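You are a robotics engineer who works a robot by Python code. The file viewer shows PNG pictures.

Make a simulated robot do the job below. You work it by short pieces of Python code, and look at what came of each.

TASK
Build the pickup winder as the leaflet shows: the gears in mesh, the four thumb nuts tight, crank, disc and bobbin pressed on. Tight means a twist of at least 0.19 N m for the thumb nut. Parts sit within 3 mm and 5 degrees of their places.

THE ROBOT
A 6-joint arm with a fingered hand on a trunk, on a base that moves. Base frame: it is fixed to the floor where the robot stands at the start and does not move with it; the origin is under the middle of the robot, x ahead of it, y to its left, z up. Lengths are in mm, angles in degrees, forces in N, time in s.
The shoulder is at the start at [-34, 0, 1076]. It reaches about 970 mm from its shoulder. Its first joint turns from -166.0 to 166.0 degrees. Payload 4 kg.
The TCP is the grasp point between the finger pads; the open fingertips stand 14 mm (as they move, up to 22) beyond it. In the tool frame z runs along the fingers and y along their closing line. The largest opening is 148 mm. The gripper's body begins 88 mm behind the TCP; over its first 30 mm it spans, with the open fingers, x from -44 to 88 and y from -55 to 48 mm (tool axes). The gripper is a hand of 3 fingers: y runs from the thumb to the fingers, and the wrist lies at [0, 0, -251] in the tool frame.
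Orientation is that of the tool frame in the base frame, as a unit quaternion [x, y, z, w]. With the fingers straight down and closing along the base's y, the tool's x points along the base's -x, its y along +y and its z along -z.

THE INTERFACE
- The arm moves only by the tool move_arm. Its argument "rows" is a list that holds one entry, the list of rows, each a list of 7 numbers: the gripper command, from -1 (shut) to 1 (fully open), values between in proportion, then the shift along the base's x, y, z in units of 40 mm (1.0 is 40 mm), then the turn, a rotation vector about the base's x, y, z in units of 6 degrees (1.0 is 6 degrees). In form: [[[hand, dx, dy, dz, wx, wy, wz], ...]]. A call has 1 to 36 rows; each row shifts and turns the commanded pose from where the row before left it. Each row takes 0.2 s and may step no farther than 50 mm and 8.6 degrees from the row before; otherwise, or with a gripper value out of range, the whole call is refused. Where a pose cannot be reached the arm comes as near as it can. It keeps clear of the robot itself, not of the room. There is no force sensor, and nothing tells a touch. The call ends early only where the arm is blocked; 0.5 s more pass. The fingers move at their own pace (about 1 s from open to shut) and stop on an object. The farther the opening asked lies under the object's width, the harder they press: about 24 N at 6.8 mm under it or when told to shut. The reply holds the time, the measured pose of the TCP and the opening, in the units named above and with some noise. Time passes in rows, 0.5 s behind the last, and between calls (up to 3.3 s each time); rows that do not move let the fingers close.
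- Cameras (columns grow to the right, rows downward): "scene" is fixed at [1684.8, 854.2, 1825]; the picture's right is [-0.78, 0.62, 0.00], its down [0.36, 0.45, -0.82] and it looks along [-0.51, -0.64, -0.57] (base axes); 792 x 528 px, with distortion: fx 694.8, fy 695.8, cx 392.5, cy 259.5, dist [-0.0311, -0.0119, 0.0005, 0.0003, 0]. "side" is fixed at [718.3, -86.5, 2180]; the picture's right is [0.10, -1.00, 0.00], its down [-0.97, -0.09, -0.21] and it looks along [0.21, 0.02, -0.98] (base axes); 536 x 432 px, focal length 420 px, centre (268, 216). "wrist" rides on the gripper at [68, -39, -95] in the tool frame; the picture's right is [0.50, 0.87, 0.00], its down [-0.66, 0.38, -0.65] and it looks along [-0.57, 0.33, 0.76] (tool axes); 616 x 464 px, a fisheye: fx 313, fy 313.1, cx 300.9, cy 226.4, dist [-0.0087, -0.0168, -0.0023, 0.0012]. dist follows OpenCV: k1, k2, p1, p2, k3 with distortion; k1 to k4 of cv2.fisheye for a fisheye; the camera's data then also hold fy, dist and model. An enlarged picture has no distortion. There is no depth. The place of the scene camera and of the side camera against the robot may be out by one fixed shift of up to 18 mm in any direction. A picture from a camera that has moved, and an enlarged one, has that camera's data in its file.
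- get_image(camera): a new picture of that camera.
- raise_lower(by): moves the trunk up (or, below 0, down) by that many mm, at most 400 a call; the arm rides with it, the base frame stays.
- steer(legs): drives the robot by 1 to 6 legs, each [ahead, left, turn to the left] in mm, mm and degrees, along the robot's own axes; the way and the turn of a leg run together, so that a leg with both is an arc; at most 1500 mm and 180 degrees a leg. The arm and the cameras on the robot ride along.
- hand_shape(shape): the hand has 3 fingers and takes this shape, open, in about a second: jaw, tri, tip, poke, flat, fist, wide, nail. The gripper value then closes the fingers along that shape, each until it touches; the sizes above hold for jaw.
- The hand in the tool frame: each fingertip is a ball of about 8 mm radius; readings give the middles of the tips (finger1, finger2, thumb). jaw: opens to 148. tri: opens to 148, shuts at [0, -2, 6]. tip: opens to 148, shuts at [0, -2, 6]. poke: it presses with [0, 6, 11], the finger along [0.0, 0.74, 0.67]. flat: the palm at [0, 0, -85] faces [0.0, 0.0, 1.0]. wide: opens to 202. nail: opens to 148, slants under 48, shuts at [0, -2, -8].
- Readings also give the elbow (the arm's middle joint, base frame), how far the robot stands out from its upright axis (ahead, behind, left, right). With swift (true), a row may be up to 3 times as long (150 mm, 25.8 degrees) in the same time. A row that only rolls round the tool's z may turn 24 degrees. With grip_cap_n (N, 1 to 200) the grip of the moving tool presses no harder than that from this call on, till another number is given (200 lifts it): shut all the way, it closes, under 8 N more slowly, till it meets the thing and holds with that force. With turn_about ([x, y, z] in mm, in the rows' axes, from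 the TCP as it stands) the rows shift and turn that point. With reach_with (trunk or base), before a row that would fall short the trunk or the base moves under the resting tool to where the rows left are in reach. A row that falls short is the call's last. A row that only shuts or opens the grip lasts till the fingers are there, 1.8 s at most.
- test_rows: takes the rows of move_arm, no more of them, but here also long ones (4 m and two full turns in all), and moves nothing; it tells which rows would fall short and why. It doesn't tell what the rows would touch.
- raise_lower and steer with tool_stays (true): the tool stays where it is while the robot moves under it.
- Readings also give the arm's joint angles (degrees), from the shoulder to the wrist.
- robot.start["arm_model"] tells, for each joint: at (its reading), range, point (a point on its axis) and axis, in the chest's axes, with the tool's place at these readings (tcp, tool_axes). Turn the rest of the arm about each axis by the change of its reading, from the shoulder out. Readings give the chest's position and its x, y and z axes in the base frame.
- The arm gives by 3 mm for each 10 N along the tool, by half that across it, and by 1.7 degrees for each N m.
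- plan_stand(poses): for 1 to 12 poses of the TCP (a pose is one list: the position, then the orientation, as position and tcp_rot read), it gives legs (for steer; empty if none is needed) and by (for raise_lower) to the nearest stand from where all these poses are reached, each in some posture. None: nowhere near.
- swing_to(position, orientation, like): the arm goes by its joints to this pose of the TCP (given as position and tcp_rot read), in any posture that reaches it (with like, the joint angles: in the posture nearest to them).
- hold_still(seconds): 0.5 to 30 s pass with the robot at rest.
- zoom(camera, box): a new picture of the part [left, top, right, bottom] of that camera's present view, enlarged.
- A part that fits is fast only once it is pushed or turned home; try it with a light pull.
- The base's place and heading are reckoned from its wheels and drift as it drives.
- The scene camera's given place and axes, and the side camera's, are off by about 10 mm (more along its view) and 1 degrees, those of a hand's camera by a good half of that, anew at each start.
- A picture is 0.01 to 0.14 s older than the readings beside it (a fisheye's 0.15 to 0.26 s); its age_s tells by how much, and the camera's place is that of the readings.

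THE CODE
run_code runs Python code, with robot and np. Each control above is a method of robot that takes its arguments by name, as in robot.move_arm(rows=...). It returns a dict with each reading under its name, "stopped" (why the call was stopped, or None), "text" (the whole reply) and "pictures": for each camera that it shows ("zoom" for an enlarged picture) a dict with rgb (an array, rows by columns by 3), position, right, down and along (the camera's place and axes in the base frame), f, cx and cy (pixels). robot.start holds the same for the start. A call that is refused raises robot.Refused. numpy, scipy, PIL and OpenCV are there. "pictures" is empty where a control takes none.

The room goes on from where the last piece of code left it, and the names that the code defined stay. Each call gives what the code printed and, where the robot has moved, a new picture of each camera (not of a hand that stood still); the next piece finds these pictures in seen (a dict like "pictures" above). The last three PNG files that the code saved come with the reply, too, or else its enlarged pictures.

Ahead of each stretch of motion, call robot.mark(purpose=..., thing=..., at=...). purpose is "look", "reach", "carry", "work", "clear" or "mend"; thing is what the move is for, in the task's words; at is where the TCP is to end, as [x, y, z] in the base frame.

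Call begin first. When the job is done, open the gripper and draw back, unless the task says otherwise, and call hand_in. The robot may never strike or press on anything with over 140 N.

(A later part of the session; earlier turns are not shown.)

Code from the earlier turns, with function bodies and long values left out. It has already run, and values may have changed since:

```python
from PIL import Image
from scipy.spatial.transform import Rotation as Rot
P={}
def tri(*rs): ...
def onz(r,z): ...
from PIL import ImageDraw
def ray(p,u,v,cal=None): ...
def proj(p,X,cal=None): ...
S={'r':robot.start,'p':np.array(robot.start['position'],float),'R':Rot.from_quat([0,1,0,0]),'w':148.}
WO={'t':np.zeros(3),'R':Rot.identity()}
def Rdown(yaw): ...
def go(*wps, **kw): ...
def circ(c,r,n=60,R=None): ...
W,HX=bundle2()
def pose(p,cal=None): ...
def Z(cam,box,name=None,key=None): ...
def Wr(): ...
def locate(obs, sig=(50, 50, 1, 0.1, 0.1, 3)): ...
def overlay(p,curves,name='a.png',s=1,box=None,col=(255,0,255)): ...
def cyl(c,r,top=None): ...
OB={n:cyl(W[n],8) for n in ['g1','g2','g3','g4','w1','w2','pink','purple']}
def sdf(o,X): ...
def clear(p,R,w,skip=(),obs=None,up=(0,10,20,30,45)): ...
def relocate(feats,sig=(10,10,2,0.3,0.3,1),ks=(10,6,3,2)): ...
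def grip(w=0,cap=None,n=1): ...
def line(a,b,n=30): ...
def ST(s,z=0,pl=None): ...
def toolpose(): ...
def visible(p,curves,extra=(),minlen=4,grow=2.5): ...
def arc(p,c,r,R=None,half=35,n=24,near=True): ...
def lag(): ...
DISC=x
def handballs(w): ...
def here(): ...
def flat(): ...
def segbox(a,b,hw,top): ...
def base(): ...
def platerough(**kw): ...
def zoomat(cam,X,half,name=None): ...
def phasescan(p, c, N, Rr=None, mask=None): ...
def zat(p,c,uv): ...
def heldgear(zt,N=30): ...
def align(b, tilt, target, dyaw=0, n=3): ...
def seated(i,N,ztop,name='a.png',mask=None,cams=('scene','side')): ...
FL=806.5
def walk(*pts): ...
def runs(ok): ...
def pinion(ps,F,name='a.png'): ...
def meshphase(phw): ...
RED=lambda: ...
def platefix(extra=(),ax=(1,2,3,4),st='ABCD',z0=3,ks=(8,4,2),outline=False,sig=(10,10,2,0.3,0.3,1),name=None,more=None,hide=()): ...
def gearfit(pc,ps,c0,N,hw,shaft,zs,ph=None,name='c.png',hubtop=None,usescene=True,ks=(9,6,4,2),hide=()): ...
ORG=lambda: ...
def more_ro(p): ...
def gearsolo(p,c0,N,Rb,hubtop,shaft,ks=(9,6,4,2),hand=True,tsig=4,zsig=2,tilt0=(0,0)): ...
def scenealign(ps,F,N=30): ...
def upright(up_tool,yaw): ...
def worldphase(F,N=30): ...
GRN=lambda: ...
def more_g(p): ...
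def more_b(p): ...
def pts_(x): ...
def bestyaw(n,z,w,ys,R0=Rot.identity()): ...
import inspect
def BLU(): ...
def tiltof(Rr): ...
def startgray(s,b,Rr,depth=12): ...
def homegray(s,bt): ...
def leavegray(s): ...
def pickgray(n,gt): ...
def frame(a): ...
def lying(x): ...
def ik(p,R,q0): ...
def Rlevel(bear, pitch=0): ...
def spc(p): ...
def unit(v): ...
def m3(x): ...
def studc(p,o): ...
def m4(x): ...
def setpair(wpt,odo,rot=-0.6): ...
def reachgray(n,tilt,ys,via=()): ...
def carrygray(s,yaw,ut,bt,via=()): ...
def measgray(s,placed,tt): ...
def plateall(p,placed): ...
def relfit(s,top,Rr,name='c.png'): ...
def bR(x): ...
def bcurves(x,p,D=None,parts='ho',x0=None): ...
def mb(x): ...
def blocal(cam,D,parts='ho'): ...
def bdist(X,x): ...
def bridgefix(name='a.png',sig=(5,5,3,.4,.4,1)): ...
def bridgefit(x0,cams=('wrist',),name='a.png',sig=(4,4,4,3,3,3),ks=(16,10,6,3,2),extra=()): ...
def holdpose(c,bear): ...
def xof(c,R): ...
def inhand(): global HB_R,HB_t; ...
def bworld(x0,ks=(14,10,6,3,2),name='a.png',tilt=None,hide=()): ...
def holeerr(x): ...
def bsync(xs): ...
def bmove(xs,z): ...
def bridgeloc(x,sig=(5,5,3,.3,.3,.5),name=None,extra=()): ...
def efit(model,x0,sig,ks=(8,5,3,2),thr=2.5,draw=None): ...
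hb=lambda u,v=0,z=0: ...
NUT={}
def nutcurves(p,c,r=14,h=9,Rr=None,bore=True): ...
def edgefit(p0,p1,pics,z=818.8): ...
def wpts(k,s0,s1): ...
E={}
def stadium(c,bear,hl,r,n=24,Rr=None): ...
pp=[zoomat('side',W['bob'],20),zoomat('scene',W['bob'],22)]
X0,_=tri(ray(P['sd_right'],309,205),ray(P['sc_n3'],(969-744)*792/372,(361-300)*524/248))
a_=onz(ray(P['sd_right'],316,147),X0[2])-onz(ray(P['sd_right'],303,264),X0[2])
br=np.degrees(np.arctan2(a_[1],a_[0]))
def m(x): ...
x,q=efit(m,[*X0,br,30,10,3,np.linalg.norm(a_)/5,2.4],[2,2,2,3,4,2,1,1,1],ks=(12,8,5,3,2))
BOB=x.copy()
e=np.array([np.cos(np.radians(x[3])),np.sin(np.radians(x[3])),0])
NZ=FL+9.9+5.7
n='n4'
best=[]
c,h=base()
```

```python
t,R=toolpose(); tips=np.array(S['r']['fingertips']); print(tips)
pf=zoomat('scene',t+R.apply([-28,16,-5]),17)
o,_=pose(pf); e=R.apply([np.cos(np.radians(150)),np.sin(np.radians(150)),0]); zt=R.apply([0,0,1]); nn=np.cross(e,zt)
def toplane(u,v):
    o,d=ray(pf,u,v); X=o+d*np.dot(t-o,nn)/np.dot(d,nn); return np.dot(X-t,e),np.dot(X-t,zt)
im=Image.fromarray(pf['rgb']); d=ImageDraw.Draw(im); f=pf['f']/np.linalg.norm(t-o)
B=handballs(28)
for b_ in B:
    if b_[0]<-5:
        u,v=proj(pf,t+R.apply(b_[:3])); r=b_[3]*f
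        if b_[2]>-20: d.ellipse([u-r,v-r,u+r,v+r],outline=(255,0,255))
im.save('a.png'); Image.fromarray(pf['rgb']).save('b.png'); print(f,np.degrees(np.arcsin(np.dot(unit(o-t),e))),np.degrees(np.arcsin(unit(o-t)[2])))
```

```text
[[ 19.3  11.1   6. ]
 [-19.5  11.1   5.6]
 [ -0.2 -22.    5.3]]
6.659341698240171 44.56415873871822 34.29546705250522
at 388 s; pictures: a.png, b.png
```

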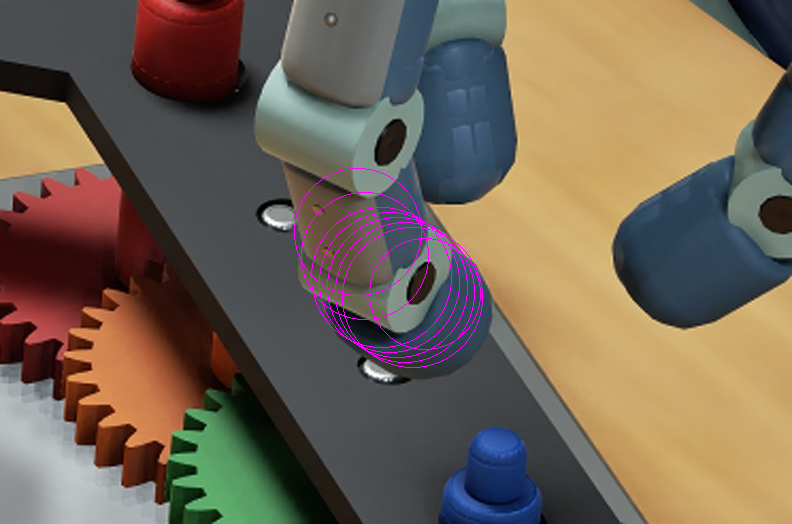

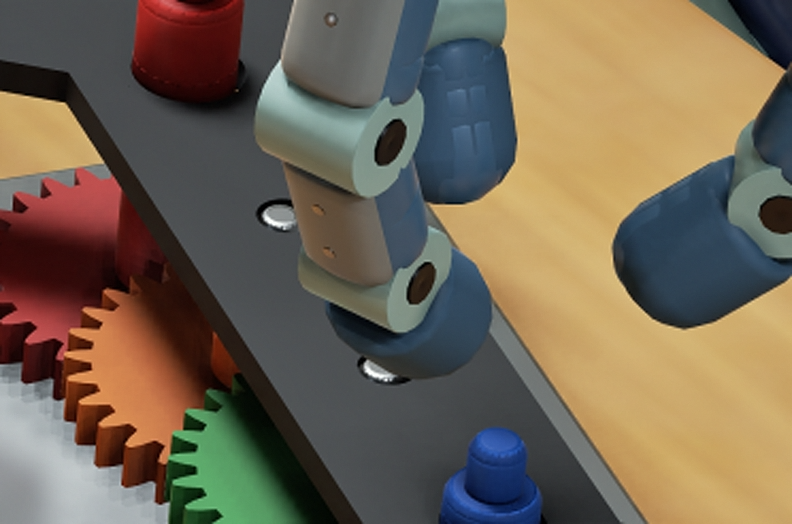

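```python
e=R.apply([np.cos(np.radians(30)),np.sin(np.radians(30)),0]); pf=zoomat('scene',t+e*34+zt*-5,14)
im=Image.fromarray(pf['rgb']); d=ImageDraw.Draw(im); f=pf['f']/np.linalg.norm(t-o)
for b_ in B:
    if b_[0]>5 and b_[2]>-25:
        u,v=proj(pf,t+R.apply(b_[:3])); r=b_[3]*f; d.ellipse([u-r,v-r,u+r,v+r],outline=(255,0,255))
for r_ in range(10,56,5):
    for z_ in range(-25,21,5):
        u,v=proj(pf,t+e*r_+zt*z_); d.rectangle([u-1,v-1,u+1,v+1],fill=(255,255,0) if r_%10==0 and z_%10==0 else (0,255,0))
u,v=proj(pf,t+R.apply(tips[0])); d.ellipse([u-3,v-3,u+3,v+3],fill=(255,0,0)); im.save('a.png'); print(f,np.degrees(np.arcsin(np.dot(unit(o-t),e))))
```

```text
6.659341698240171 1.8301066473704657
at 388 s; pictures: a.png
```

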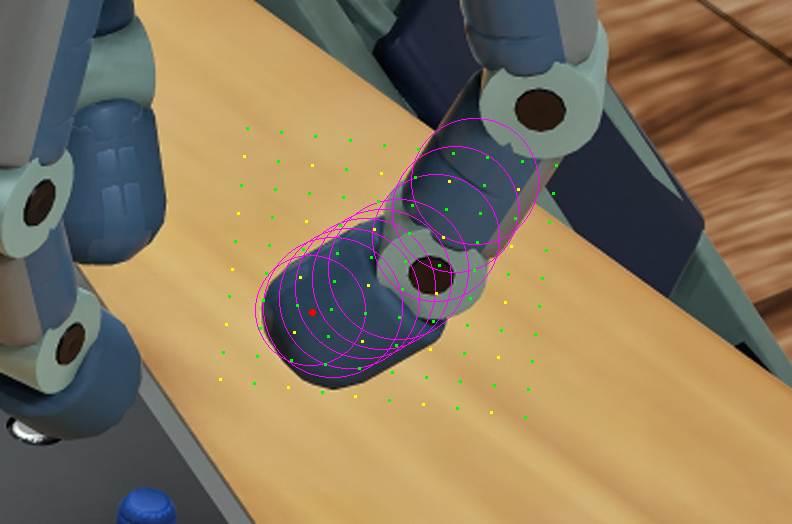

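```python
eb=np.array([np.cos(np.radians(BOB[3])),np.sin(np.radians(BOB[3])),0])
def setbob(c,bear=None):
    e=eb if bear is None else np.array([np.cos(np.radians(bear)),np.sin(np.radians(bear)),0])
    OB['bob']=segbox(c-e*BOB[4],c+e*BOB[4],BOB[5],c[2]); OB['bobA']=cyl(c-e*BOB[4],BOB[5]); OB['bobB']=cyl(c+e*BOB[4],BOB[5])
from scipy.optimize import minimize
def bestspot(n,w,starts,Rt=Rot.identity()):
    B=handballs(w); B=B[B[:,2]>-22]; obs={k:o for k,o in OB.items() if k!=n and np.linalg.norm(o[1]-W[n][:2])<250}; out=[]
    def f(x):
        X=np.array([W[n][0]+x[0],W[n][1]+x[1],NZ])+(Rt*Rdown(x[2])).apply(B[:,:3]); X=X[None]+np.array([[0,0,u] for u in(0,4)])[:,None]
        return -min((sdf(o,X)-B[:,3]).min() for o in obs.values())
    for s in starts:
        r=minimize(f,s,method='Nelder-Mead',options=dict(xatol=.2,fatol=.02,initial_simplex=np.array(s)+np.vstack([np.zeros(3),np.diag([3,3,8])]))); out.append((round(-r.fun,1),r.x.round(1).tolist()))
    return sorted(out)[::-1]
for s in(0,5,10,15,20,30):
    setbob(W['bob']+eb*s); print(s,bestspot('n4',31,[(25,16,108),(22,14,84),(28,14,24),(30,14,50)])[:3])
setbob(W['bob'])
for w in(28,29,30): print(w,bestspot('n4',w,[(25,16,108)]))
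```

```text
0 [(np.float64(0.7), [25.5, 17.1, 110.1]), (np.float64(-0.6), [19.8, 15.3, 99.7]), (np.float64(-1.8), [36.8, 10.3, 92.0])]
5 [(np.float64(2.7), [27.8, 14.5, -9.1]), (np.float64(1.5), [27.9, 17.9, 114.4]), (np.float64(-0.6), [19.8, 15.3, 99.7])]
10 [(np.float64(3.2), [29.5, 14.9, -6.6]), (np.float64(1.7), [28.6, 18.0, 115.3]), (np.float64(-0.6), [19.8, 15.3, 99.7])]
15 [(np.float64(3.2), [32.6, 14.6, -6.6]), (np.float64(1.7), [28.6, 18.0, 115.3]), (np.float64(-0.6), [19.8, 15.3, 99.7])]
20 [(np.float64(3.0), [40.5, 13.9, -6.6]), (np.float64(1.7), [28.6, 18.0, 115.3]), (np.float64(-0.6), [19.8, 15.3, 99.7])]
30 [(np.float64(3.0), [40.5, 13.9, -6.6]), (np.float64(1.7), [28.9, -1.0, 51.4]), (np.float64(1.7), [28.6, 18.0, 115.3])]
28 [(np.float64(1.3), [25.0, 16.7, 109.4])]
29 [(np.float64(1.1), [25.2, 16.9, 109.7])]
30 [(np.float64(0.9), [25.4, 17.0, 109.9])]
at 388 s; pictures: none, as the robot has not moved
```

```python
for w in(30,32): print(w,bestspot('n4',w,[(25,15,-10),(22,15,-20),(25,16,-130),(20,15,-140),(36,10,-28),(30,12,-60),(30,12,60),(30,12,180)])[:4])
p=np.array([W['n4'][0]+24,W['n4'][1]+15,NZ])
for k in('wN','wR','d2','bobA','bob'): print(k,clear(p,Rdown(-12),31,obs={k:OB[k]},up=(0,4)))
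print(bestspot('n3',32,[(12,-4,24),(12,-4,144),(12,-4,-96)]))
print(OB['wR'],E['wR'][:3],E['d2'][:3])
```

```text
30 [(np.float64(2.2), [25.5, 13.7, -13.3]), (np.float64(2.2), [25.5, 13.6, -13.2]), (np.float64(2.2), [25.5, 13.6, -13.3]), (np.float64(2.2), [25.4, 13.7, -13.4])]
32 [(np.float64(1.8), [26.0, 14.0, -12.5]), (np.float64(1.8), [25.9, 14.1, -12.5]), (np.float64(1.8), [25.9, 14.1, -12.6]), (np.float64(1.8), [25.9, 14.0, -12.7])]
wN (np.float64(0.2), 'wN')
wR (np.float64(2.9), 'wR')
d2 (np.float64(2.0), 'd2')
bobA (np.float64(3.3), 'bobA')
bob (np.float64(11.8), 'bob')
[(np.float64(10.7), [19.4, -8.6, -96.5]), (np.float64(10.6), [20.1, -9.0, 22.9]), (np.float64(10.6), [17.9, -7.8, 144.8])]
('box', array([ 967.47, -752.33]), array([-0.99,  0.11]), np.float64(169.10087615498134), 3.0, 819.6) (array([ 947.6 , -750.03,  820.2 ]), array([ 808.52, -733.98,  820.2 ]), np.float64(2.8257247923806705)) (array([ 836.94, -657.  ,  818.24]), array([ 941.25, -669.07,  818.24]), np.float64(3.786104767503708))
at 388 s; pictures: none, as the robot has not moved
```

```python
B=handballs(0); print('lowest',(B[:,2]+B[:,3]).max(),B[np.argmax(B[:,2]+B[:,3])])
LOW=(B[:,2]+B[:,3]).max()
for off in((0,0),(2,1),(3,1.5)): print(off,clear(W['n4']+[*off,LOW-0.7],Rdown(-13),0,skip=['n4'],up=(0,)))
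robot.mark(purpose='reach',thing='thumb nut',at=[float(W['n4'][0]),float(W['n4'][1]),834.])
r=go(dict(p=[720,-150,945],w=14),dict(p=[800,-560,920],yaw=-13,w=0),dict(p=W['n4']+[2,6,52]),dict(p=W['n4']+[2,1,38],v=8),dict(n=2),grip_cap_n=8)
def wallcurves(k,s0,s1,n=40):
    o=OB[k]; nn=np.array([-o[2][1],o[2][0]]); hw=E[k][2] if k in E else 2.8; z=E[k][0][2] if k in E else 819.6
    return [line(np.array([*(o[1]+o[2]*s0+nn*s*hw),z]),np.array([*(o[1]+o[2]*s1+nn*s*hw),z]),n) for s in(-1,1)]
def bobcurves(c=None,bear=None): 
    c=W['bob'] if c is None else c; bear=BOB[3] if bear is None else bear; e=np.array([np.cos(np.radians(bear)),np.sin(np.radians(bear)),0])
    return stadium(c,bear,BOB[4],BOB[5])+[circ(c+e*k*BOB[7],BOB[8],16) for k in(-2.5,-1.5,1.5,2.5)]
pr=Wr(); pa=Z('wrist',[170,30,470,300]); cs=[circ(W['n4'],13),circ(W['n4'],4.05,20),circ(W['n3'],13)]+bobcurves()+wallcurves('wN',-180,-60)+wallcurves('wR',60,162)+wallcurves('d2',-55,55)
overlay(pa,visible(pa,cs),'a.png')
```

```text
lowest 15.549017331578192 [ 9.96  5.75  5.05 10.5 ]
(0, 0) (np.float64(0.5), 'wN')
(2, 1) (np.float64(1.7), 'wN')
(3, 1.5) (np.float64(2.3), 'wN')
t 392.9 pos [825.2, -694.2, 855.5] cmd [ 825.05 -692.71  855.34] rot err [0.85 0.37 0.02] yaw -12.17 w 0.0 stopped None
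  tips [[5.9, 4.2, 6.1], [-5.9, 3.2, 6.6], [-0.1, -5.9, 5.9]] q [143.2, 76.7, 0.0, 38.7, 6.6, 73.4, -110.6] base [211.0, -308.8, 112.7]
at 393 s; pictures: scene, wrist, side, a.png
```

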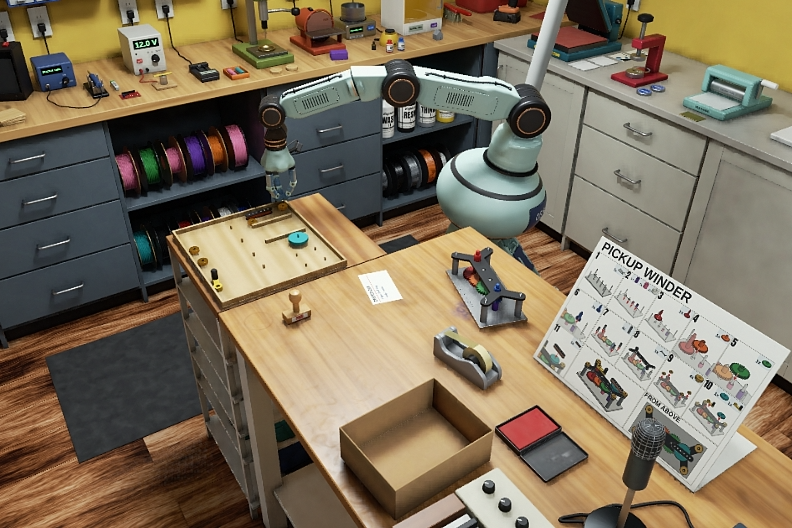

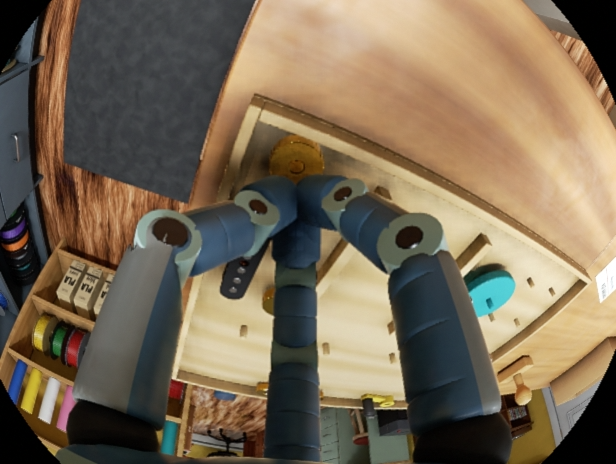

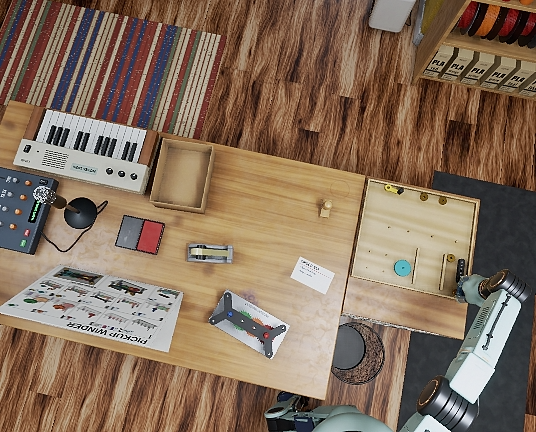

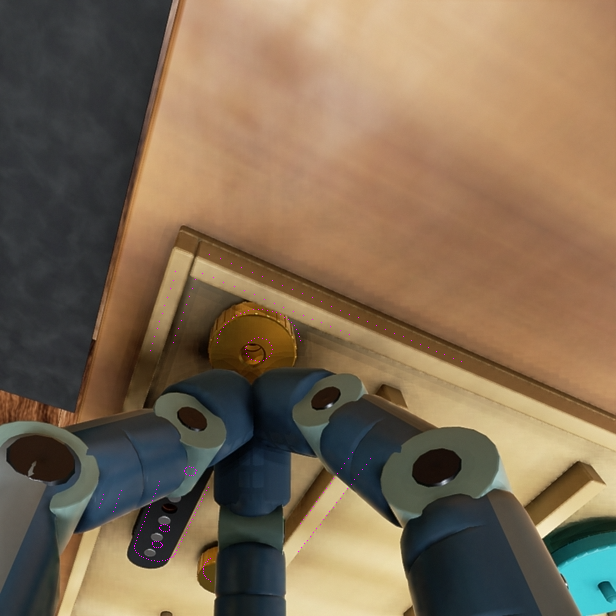

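```python
e=eb; locate([(pa,W['n4'],(253,352)),(pa,W['bob']+e*2.5*BOB[7],(150,552)),(pa,W['bob']+e*1.5*BOB[7],(156,537)),(pa,W['bob'],(169,507))],sig=(8,8,1,.1,.1,.3))
def trayloc(cs,box=(170,30,470,300),name='a.png',sig=(3,3,1.5,.15,.15,.3),ks=(6,4,2),extra=()):
    pr=Wr(); pa=Z('wrist',box); feats=[(p,C) for p in(pr,pa) for C in visible(p,cs,extra,grow=3.5)]
    relocate(feats,sig=sig,ks=ks)
    if name: overlay(pa,[C for p,C in feats if p is pa],name)
    flat(); return pa
trayloc(cs+[circ(DISC[:3],DISC[3],60)],box=(190,70,420,310)); t,R=toolpose(); print(t-W['n4'],np.degrees((R*Rdown(-13).inv()).as_rotvec()),lag())
```

```text
corr [ 1.48  2.3  -5.59  0.    0.03  0.05] res [[-0.3, 0.3], [-0.4, -0.4], [1.0, -2.0], [0.1, 0.7]]
reloc [-1.49  0.14  1.56  0.16  0.11 -0.11] inl 343/515 med 0.54 | WO rot [ 0.17  0.14 -0.87] tcp world [ 825.26 -705.82  853.03] odom [825.2, -694.2, 855.5]
[ 2.12  1.94 34.13] [ 0.85  0.36 -0.05] [ 0.15 -1.49  0.16]
at 393 s; pictures: a.png
```

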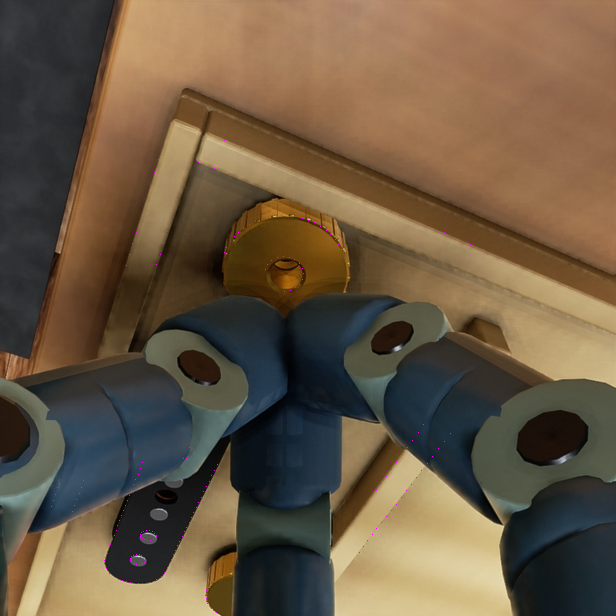

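```python
robot.mark(purpose='work',thing='thumb nut',at=[float(W['n4'][0]+28),float(W['n4'][1]+15),834.])
t,R=toolpose(); Rc=Rdown(-13)*R.inv()*WO['R']*S['R']
go(dict(d=[0,-0.5,-14],R=Rc,n=2),dict(d=[0,0,-2.5],n=1),dict(n=2),quiet=True); print(here()-W['n4'],lag())
pa=trayloc(cs,box=(190,70,420,310),sig=(1.5,1.5,1.5,.1,.1,.2)); print(here()-W['n4'])
zoomat('scene',W['n4']+[0,0,6],16,'b.png')
```

```text
[ 3.62  1.92 17.53] [ 1.64 -0.99  0.06]
reloc [ 0.86 -0.43  2.45  0.02 -0.07 -0.03] inl 275/468 med 0.58 | WO rot [ 0.02 -0.07 -0.91] tcp world [ 827.62 -706.26  838.89] odom [826.7, -694.2, 838.9]
[ 4.48  1.5  19.99]
at 394 s; pictures: scene, wrist, side, a.png, b.png
```

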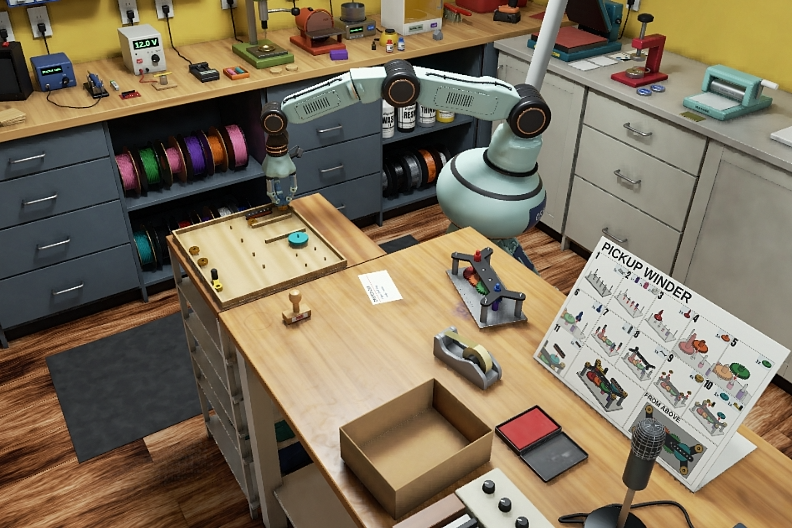

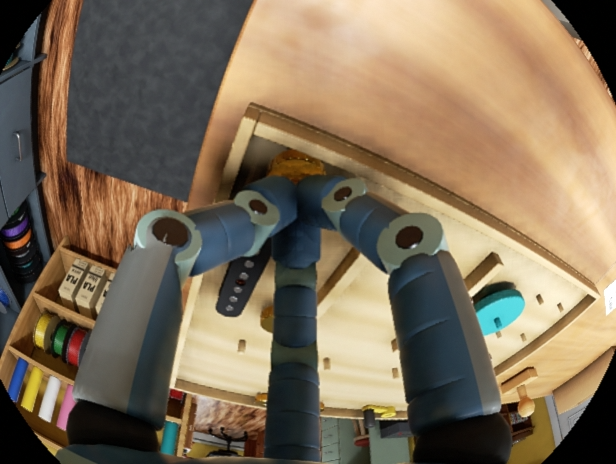

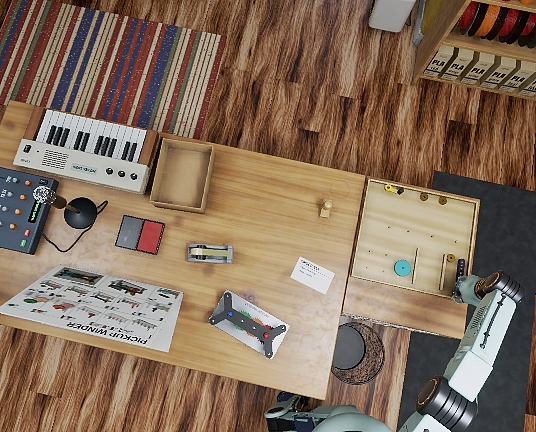

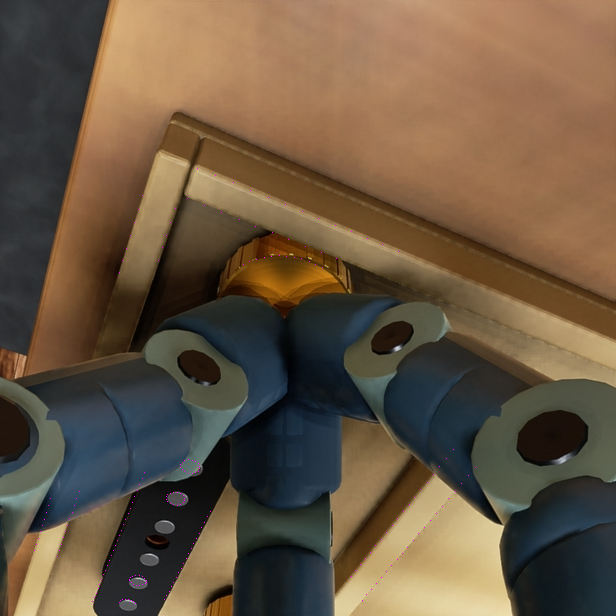

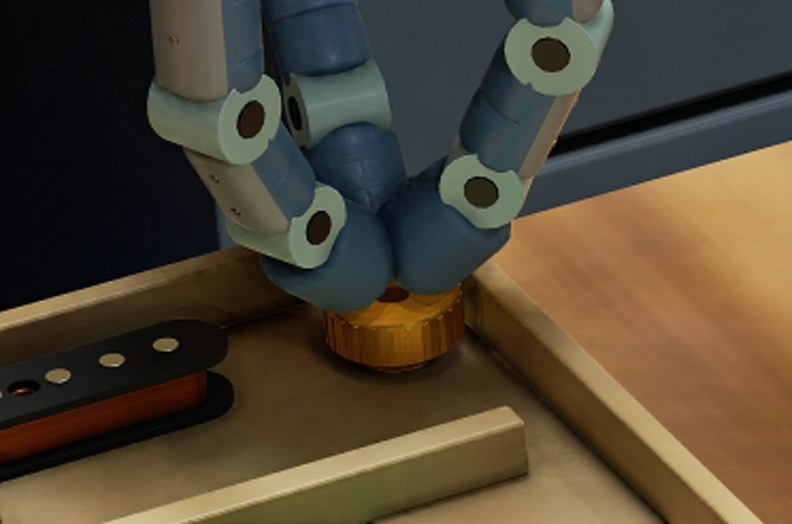

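```python
l0=lag(); go(dict(d=[-3,-0.8,-2.5],n=1),dict(d=[0,0,-3.5],n=2),dict(n=1),quiet=True); print(here()-W['n4'],l0,lag(),S['r']['fingertips'])
if lag()[2]-l0[2]<0.5: go(dict(d=[0,0,-1.5],n=1),dict(n=1),quiet=True); print(here()-W['n4'],lag())
h0=here(); DN=np.array([25.8,13.9,0])
go(dict(d=DN*0.15,n=1),dict(d=DN*0.75,n=3),dict(d=DN*0.12,n=1),dict(n=2),quiet=True); print(here()-h0,lag())
pr=Wr(); pa=Z('wrist',(190,70,420,310)); ps=zoomat('scene',W['n4']+DN,16); n4g=W['n4']+DN
overlay(pa,visible(pa,[circ(n4g,13)]+cs[2:]),'a.png'); overlay(ps,[circ(n4g,13),arc(ps,n4g-[0,0,8.3],13,None,60)]+bobcurves(),'b.png')
```

```text
[ 1.28  1.65 14.99] [ 1.64 -0.99  0.06] [ 1.43 -0.04  1.06] [[5.9, 4.2, 6.1], [-5.9, 3.2, 6.6], [-0.1, -5.9, 5.9]]
[24.82 13.51  0.3 ] [-0.06 -0.74  1.36]
at 396 s; pictures: scene, wrist, side, a.png, b.png
```

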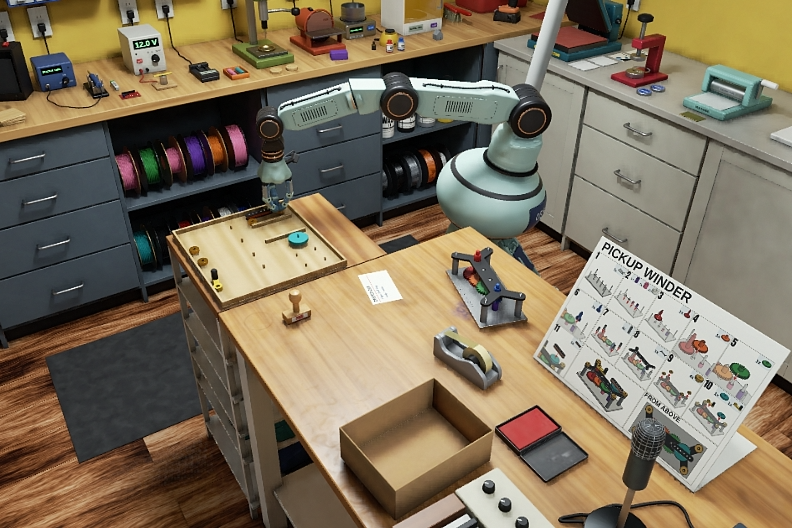

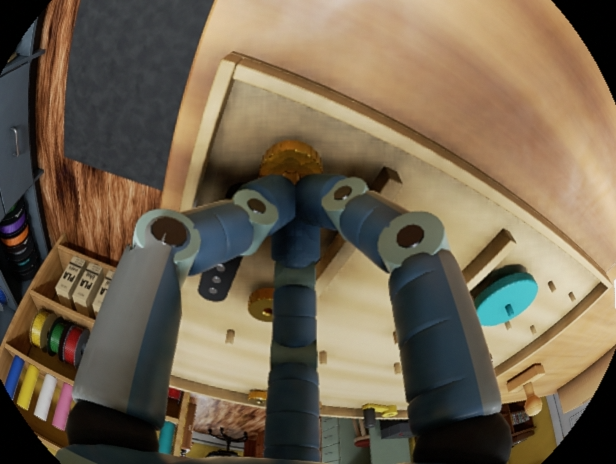

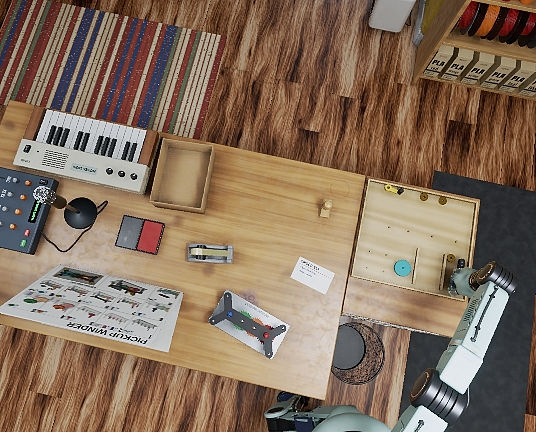

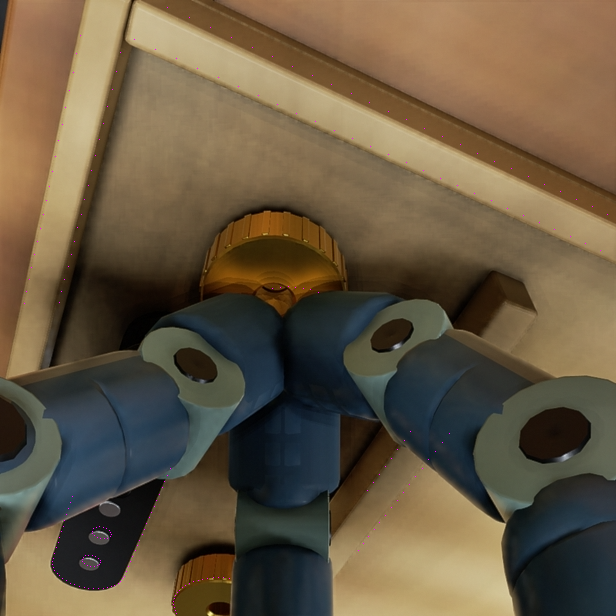

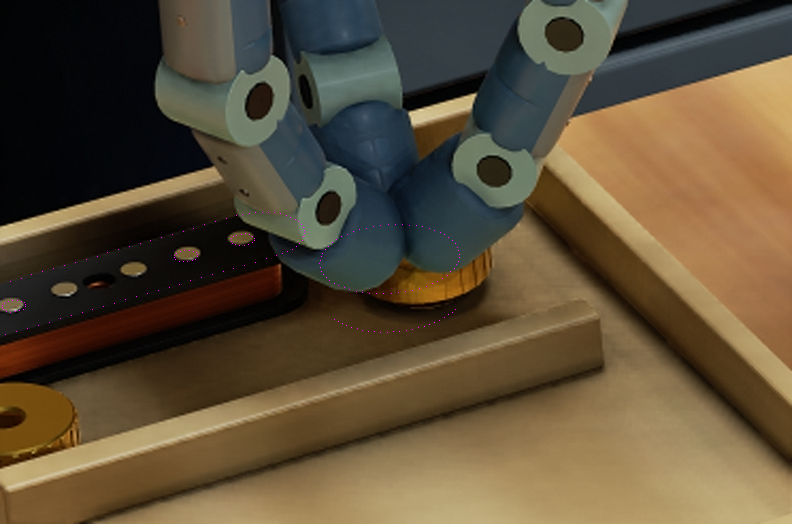

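```python
trayloc(cs[2:]+[circ(DISC[:3],DISC[3],60)],box=(190,30,440,310),sig=(1.5,1.5,1.,.1,.1,.2),name=None)
def nutfit(c0,cams=('wrist','scene'),name='a.png',sig=(4,4,1,2,2),ks=(14,9,5,3,2),box=(235,110,355,250),extra=(),grow=2):
    pics=[Z('wrist',box) if c=='wrist' else zoomat(c,c0,13) for c in cams]; c0=np.array(c0,float)
    def loc(p): return [C-c0 for C in visible(p,[circ(c0,13,70),circ(c0,4.05,24),arc(p,c0-[0,0,8.3],13.05,None,70,30)],extra,grow=grow)]
    L=[(p,Q) for p in pics for Q in loc(p)]
    def m(x): Rr=Rot.from_rotvec(np.radians([x[3],x[4],0])); return [(p,x[:3]+Rr.apply(Q)) for p,Q in L]
    x,q=efit(m,[*c0,0,0],sig,ks=ks); t,R=toolpose(); print('nut',x.round(2),q,'tool',R.inv().apply(x[:3]-t))
    if name: Image.fromarray(np.hstack([np.array(overlay(p,[C for q_,C in m(x) if q_ is p],None))[(p['rgb'].shape[0]-430)//2:][:430] for p in pics])).save(name)
    return x
X=onz(ray(pa,274,300),818.9); print(X-n4g)
xn=nutfit(X); print(xn[:3]-n4g, here()-xn[:3])
```

```text
reloc [-0.68  0.54  0.02  0.06  0.06 -0.04] inl 401/501 med 0.43 | WO rot [ 0.06  0.06 -0.94] tcp world [ 848.56 -692.07  834.2 ] odom [848.1, -680.2, 834.2]
[-9.63 -5.01  0.  ]
nut [ 839.35 -699.01  819.44   -0.49    1.1 ] inl 73/96 med 0.33 tool [ 7.41 -8.84 14.76]
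[-9.59 -5.15  0.54] [ 9.21  6.94 14.76]
at 396 s; pictures: a.png
```

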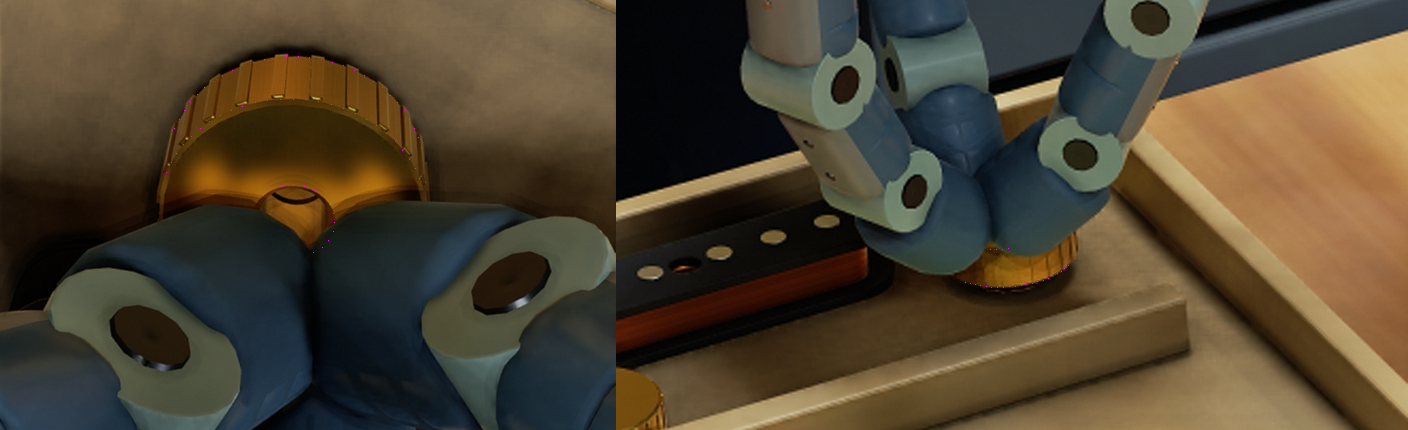

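```python
n4c=xn[:3].copy(); dd=(n4g-n4c)*[1,1,0]; u=unit(dd); h=here()
back=(n4c-2.5*u-h)*[1,1,0]
go(dict(d=[0,0,4],n=1),dict(d=back,n=2),dict(d=[0,0,-5.2],n=2),dict(n=1),quiet=True); print(here()-n4c,lag())
go(dict(d=dd+u*1.5,n=5),dict(n=2),quiet=True); print(here()-n4g,lag(),S['r']['fingertips'])
xn=nutfit(n4g-u*1,ks=(20,14,9,5,3,2)); print(xn[:3]-n4g, here()-xn[:3])
```

```text
[-0.8   0.31 15.36] [1.32 0.78 3.16]
[-0.4   0.59 14.4 ] [0.41 0.34 1.66] [[6.2, 2.7, 6.2], [-6.8, 3.8, 6.8], [-0.1, -6.9, 6.3]]
nut [ 845.42 -695.06  819.01    0.74    3.26] inl 43/65 med 0.43 tool [ 2.66 -2.44 14.29]
[-3.52 -1.2   0.11] [ 3.12  1.79 14.29]
at 399 s; pictures: scene, wrist, side, a.png
```

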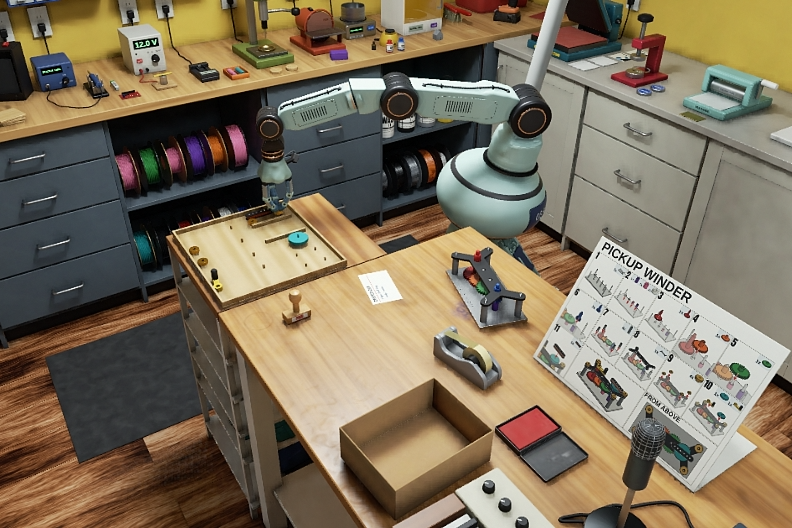

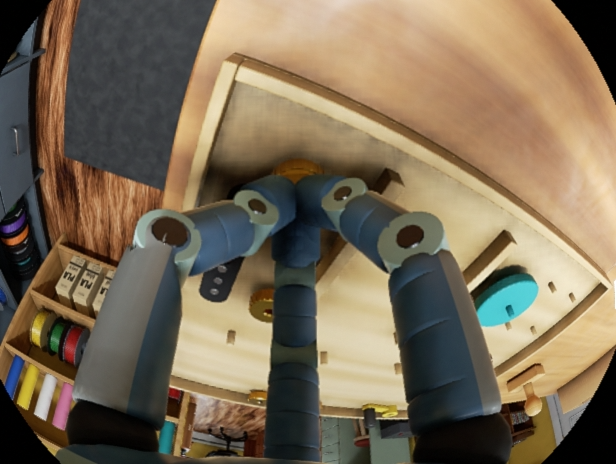

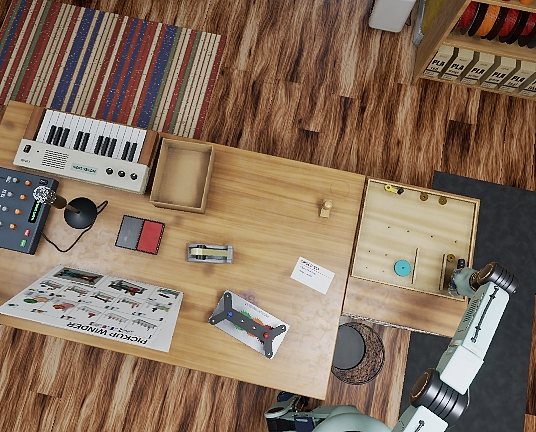

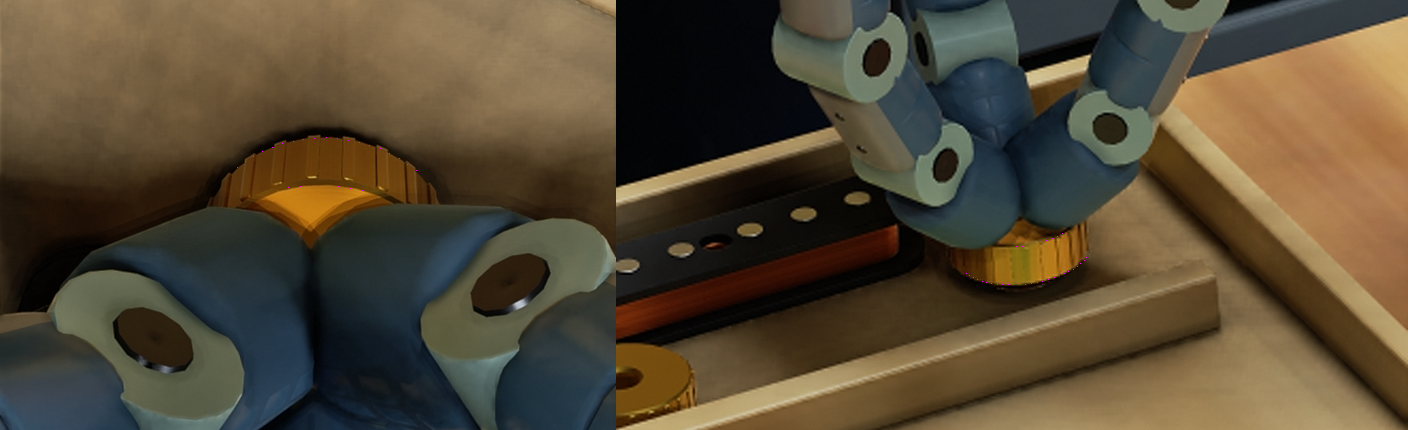

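```python
go(dict(d=[4.6,1.5,0],n=2),dict(n=1),quiet=True)
robot.mark(purpose='reach',thing='thumb nut',at=[float(n4g[0]),float(n4g[1]),NZ])
go(dict(d=[0,0,5],n=1),dict(d=[-3.8,-1,1.5],w=32,n=2),dict(n=2),quiet=True); print(S['r']['fingertips'],lag())
trayloc(cs[2:]+[circ(DISC[:3],DISC[3],60)],box=(190,30,440,310),sig=(1.5,1.5,1.,.1,.1,.2),name='b.png')
xn=nutfit(n4g); print(xn[:3]-n4g, here()-xn[:3]); W['n4']=np.array([*xn[:2],818.9])
for y in(-16,-13,-10): print(y,clear(np.array([*xn[:2],NZ]),Rdown(y),31,skip=['n4'],up=(0,4)))
```

```text
[[20.0, 11.3, 6.0], [-19.9, 12.1, 5.9], [-0.3, -23.4, 6.0]] [ 0.82 -0.08 -0.34]
reloc [-0.19  0.53 -0.21  0.05  0.05  0.08] inl 430/525 med 0.43 | WO rot [ 0.05  0.05 -0.87] tcp world [ 849.56 -692.66  837.59] odom [849.3, -681.3, 837.8]
nut [ 848.1  -693.89  819.47    1.78    3.11] inl 115/209 med 0.56 tool [ 1.18 -1.5  18.11]
[-0.84 -0.03  0.57] [ 1.46  1.23 18.11]
-16 (np.float64(0.8), 'd2')
-13 (np.float64(1.5), 'wN')
-10 (np.float64(0.6), 'wN')
at 401 s; pictures: scene, wrist, side, b.png, a.png
```

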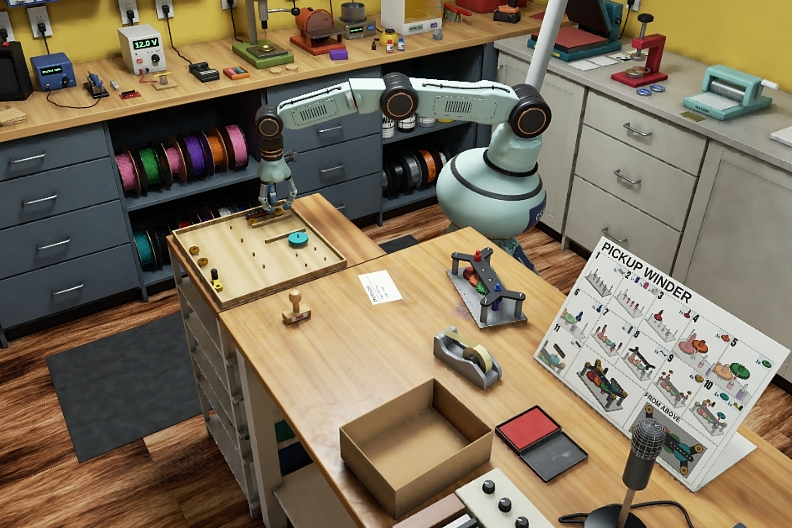

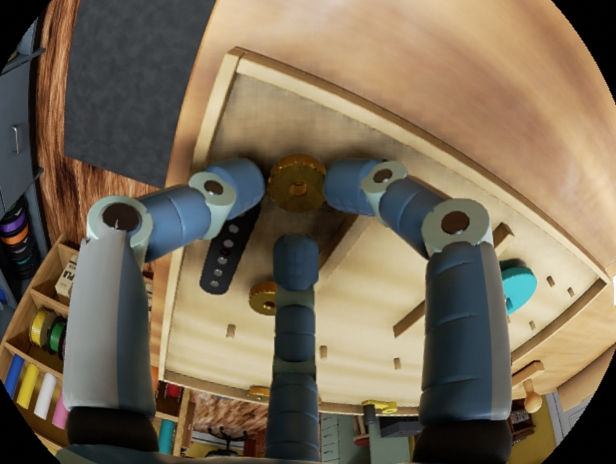

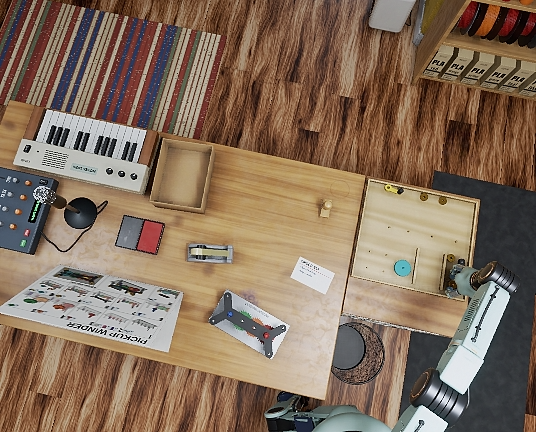

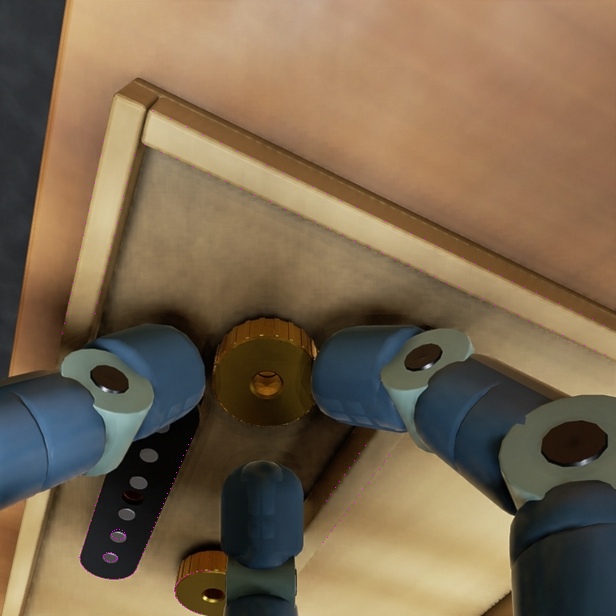

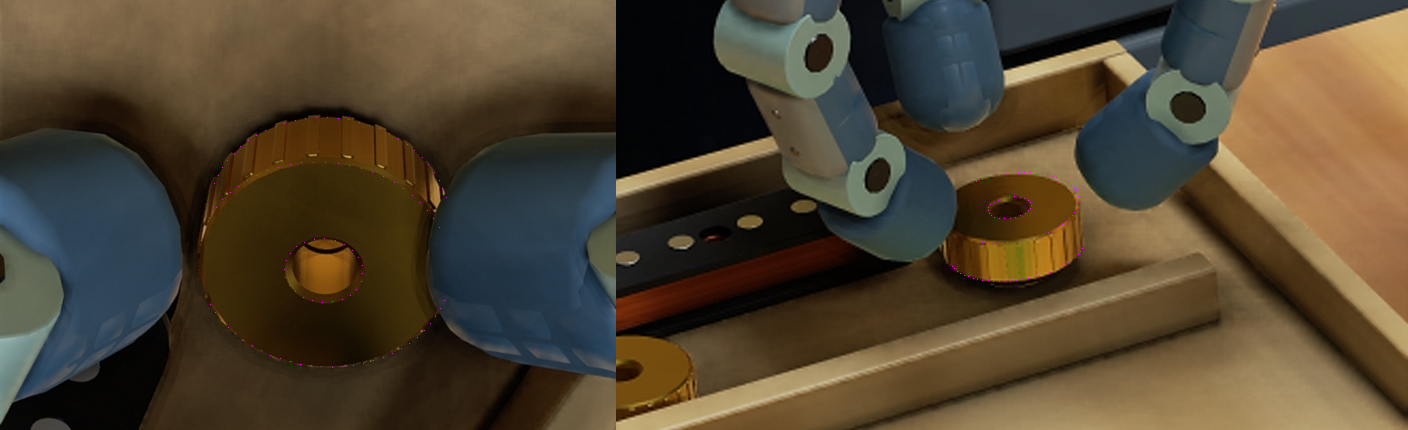

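```python
pa=Z('wrist',(235,130,355,290)); t,R=toolpose(); tips=np.array(S['r']['fingertips'])
im=Image.fromarray(pa['rgb']); d=ImageDraw.Draw(im); o,_=pose(pa)
for q in list(tips)+[np.array([0,0,5.7])]:
    X=t+R.apply(q); u,v=proj(pa,X); r=8*pa['f']/np.linalg.norm(X-o); d.ellipse([u-r,v-r,u+r,v+r],outline=(255,0,255)); d.ellipse([u-2,v-2,u+2,v+2],fill=(255,0,0)); print(u,v,r)
im.save('a.png'); print(R.inv().apply(o-t))
```

```text
518.7669821679783 224.7887932076075 76.54413113427808
331.63490757507054 466.2788515295683 65.31642586131109
126.89500501148348 225.6594908712303 76.03108535683171
326.1132999073312 316.24337846355934 73.38999549408851
[ 67.7  -37.04 -94.01]
at 401 s; pictures: a.png
```

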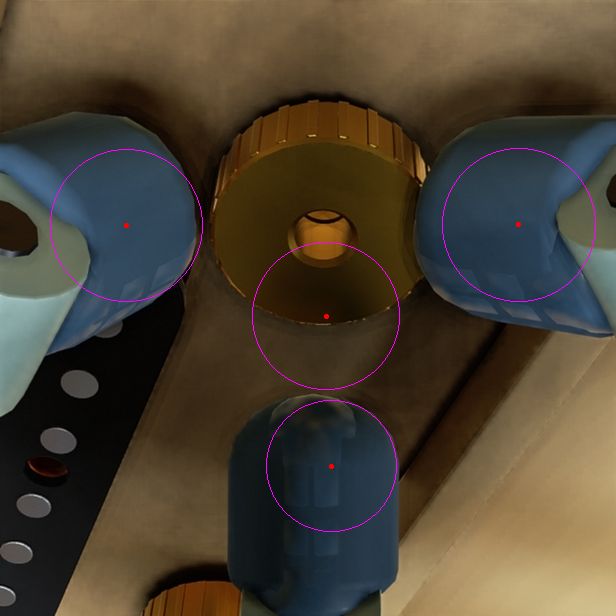

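```python
go(dict(d=[-1.3,0.95,-4],n=1),dict(d=[0,0,-10.6],n=3),dict(n=1),quiet=True); print(here()-W['n4'],lag(),S['r']['fingertips'])
r=grip(16,10); OB.pop('n4')
robot.mark(purpose='carry',thing='thumb nut',at=[*[float(v) for v in ST('C',0)[:2]],892.])
r=go(dict(d=[0,0,5],n=1),dict(d=[0,0,16],n=2),dict(n=2))
t,R=toolpose(); xn=nutfit(t+R.apply([0,-1,3.2]),sig=(3,3,2,4,4),box=(235,130,355,260),grow=0)
```

```text
[0.16 1.45 4.19] [ 0.83 -0.81 -0.24] [[20.0, 11.3, 6.0], [-19.9, 12.1, 5.9], [-0.3, -23.4, 6.0]]
t 403.3 pos [848.1, -681.1, 823.3] cmd [ 847.17 -680.29  823.54] rot err [ 0.72  0.27 -0.03] yaw -12.17 w 23.2 stopped None
  tips [[15.6, 8.7, 5.2], [-15.9, 9.7, 5.1], [-0.1, -18.8, 4.9]] q [140.9, 82.1, 0.0, 32.3, 6.3, 73.1, -108.1] base [211.0, -308.8, 112.7]
t 404.4 pos [847.4, -681.0, 845.3] cmd [ 847.17 -680.29  844.54] rot err [ 0.73  0.38 -0.03] yaw -12.17 w 23.2 stopped None
  tips [[15.6, 8.7, 5.2], [-15.9, 9.7, 5.1], [-0.1, -18.8, 4.9]] q [141.1, 80.4, 0.0, 32.2, 6.2, 74.8, -108.2] base [211.0, -308.8, 112.7]
nut [ 848.05 -695.28  841.48    2.57    2.44] inl 79/175 med 0.71 tool [-1.04 -2.78  3.62]
at 404 s; pictures: scene, wrist, side, a.png
```

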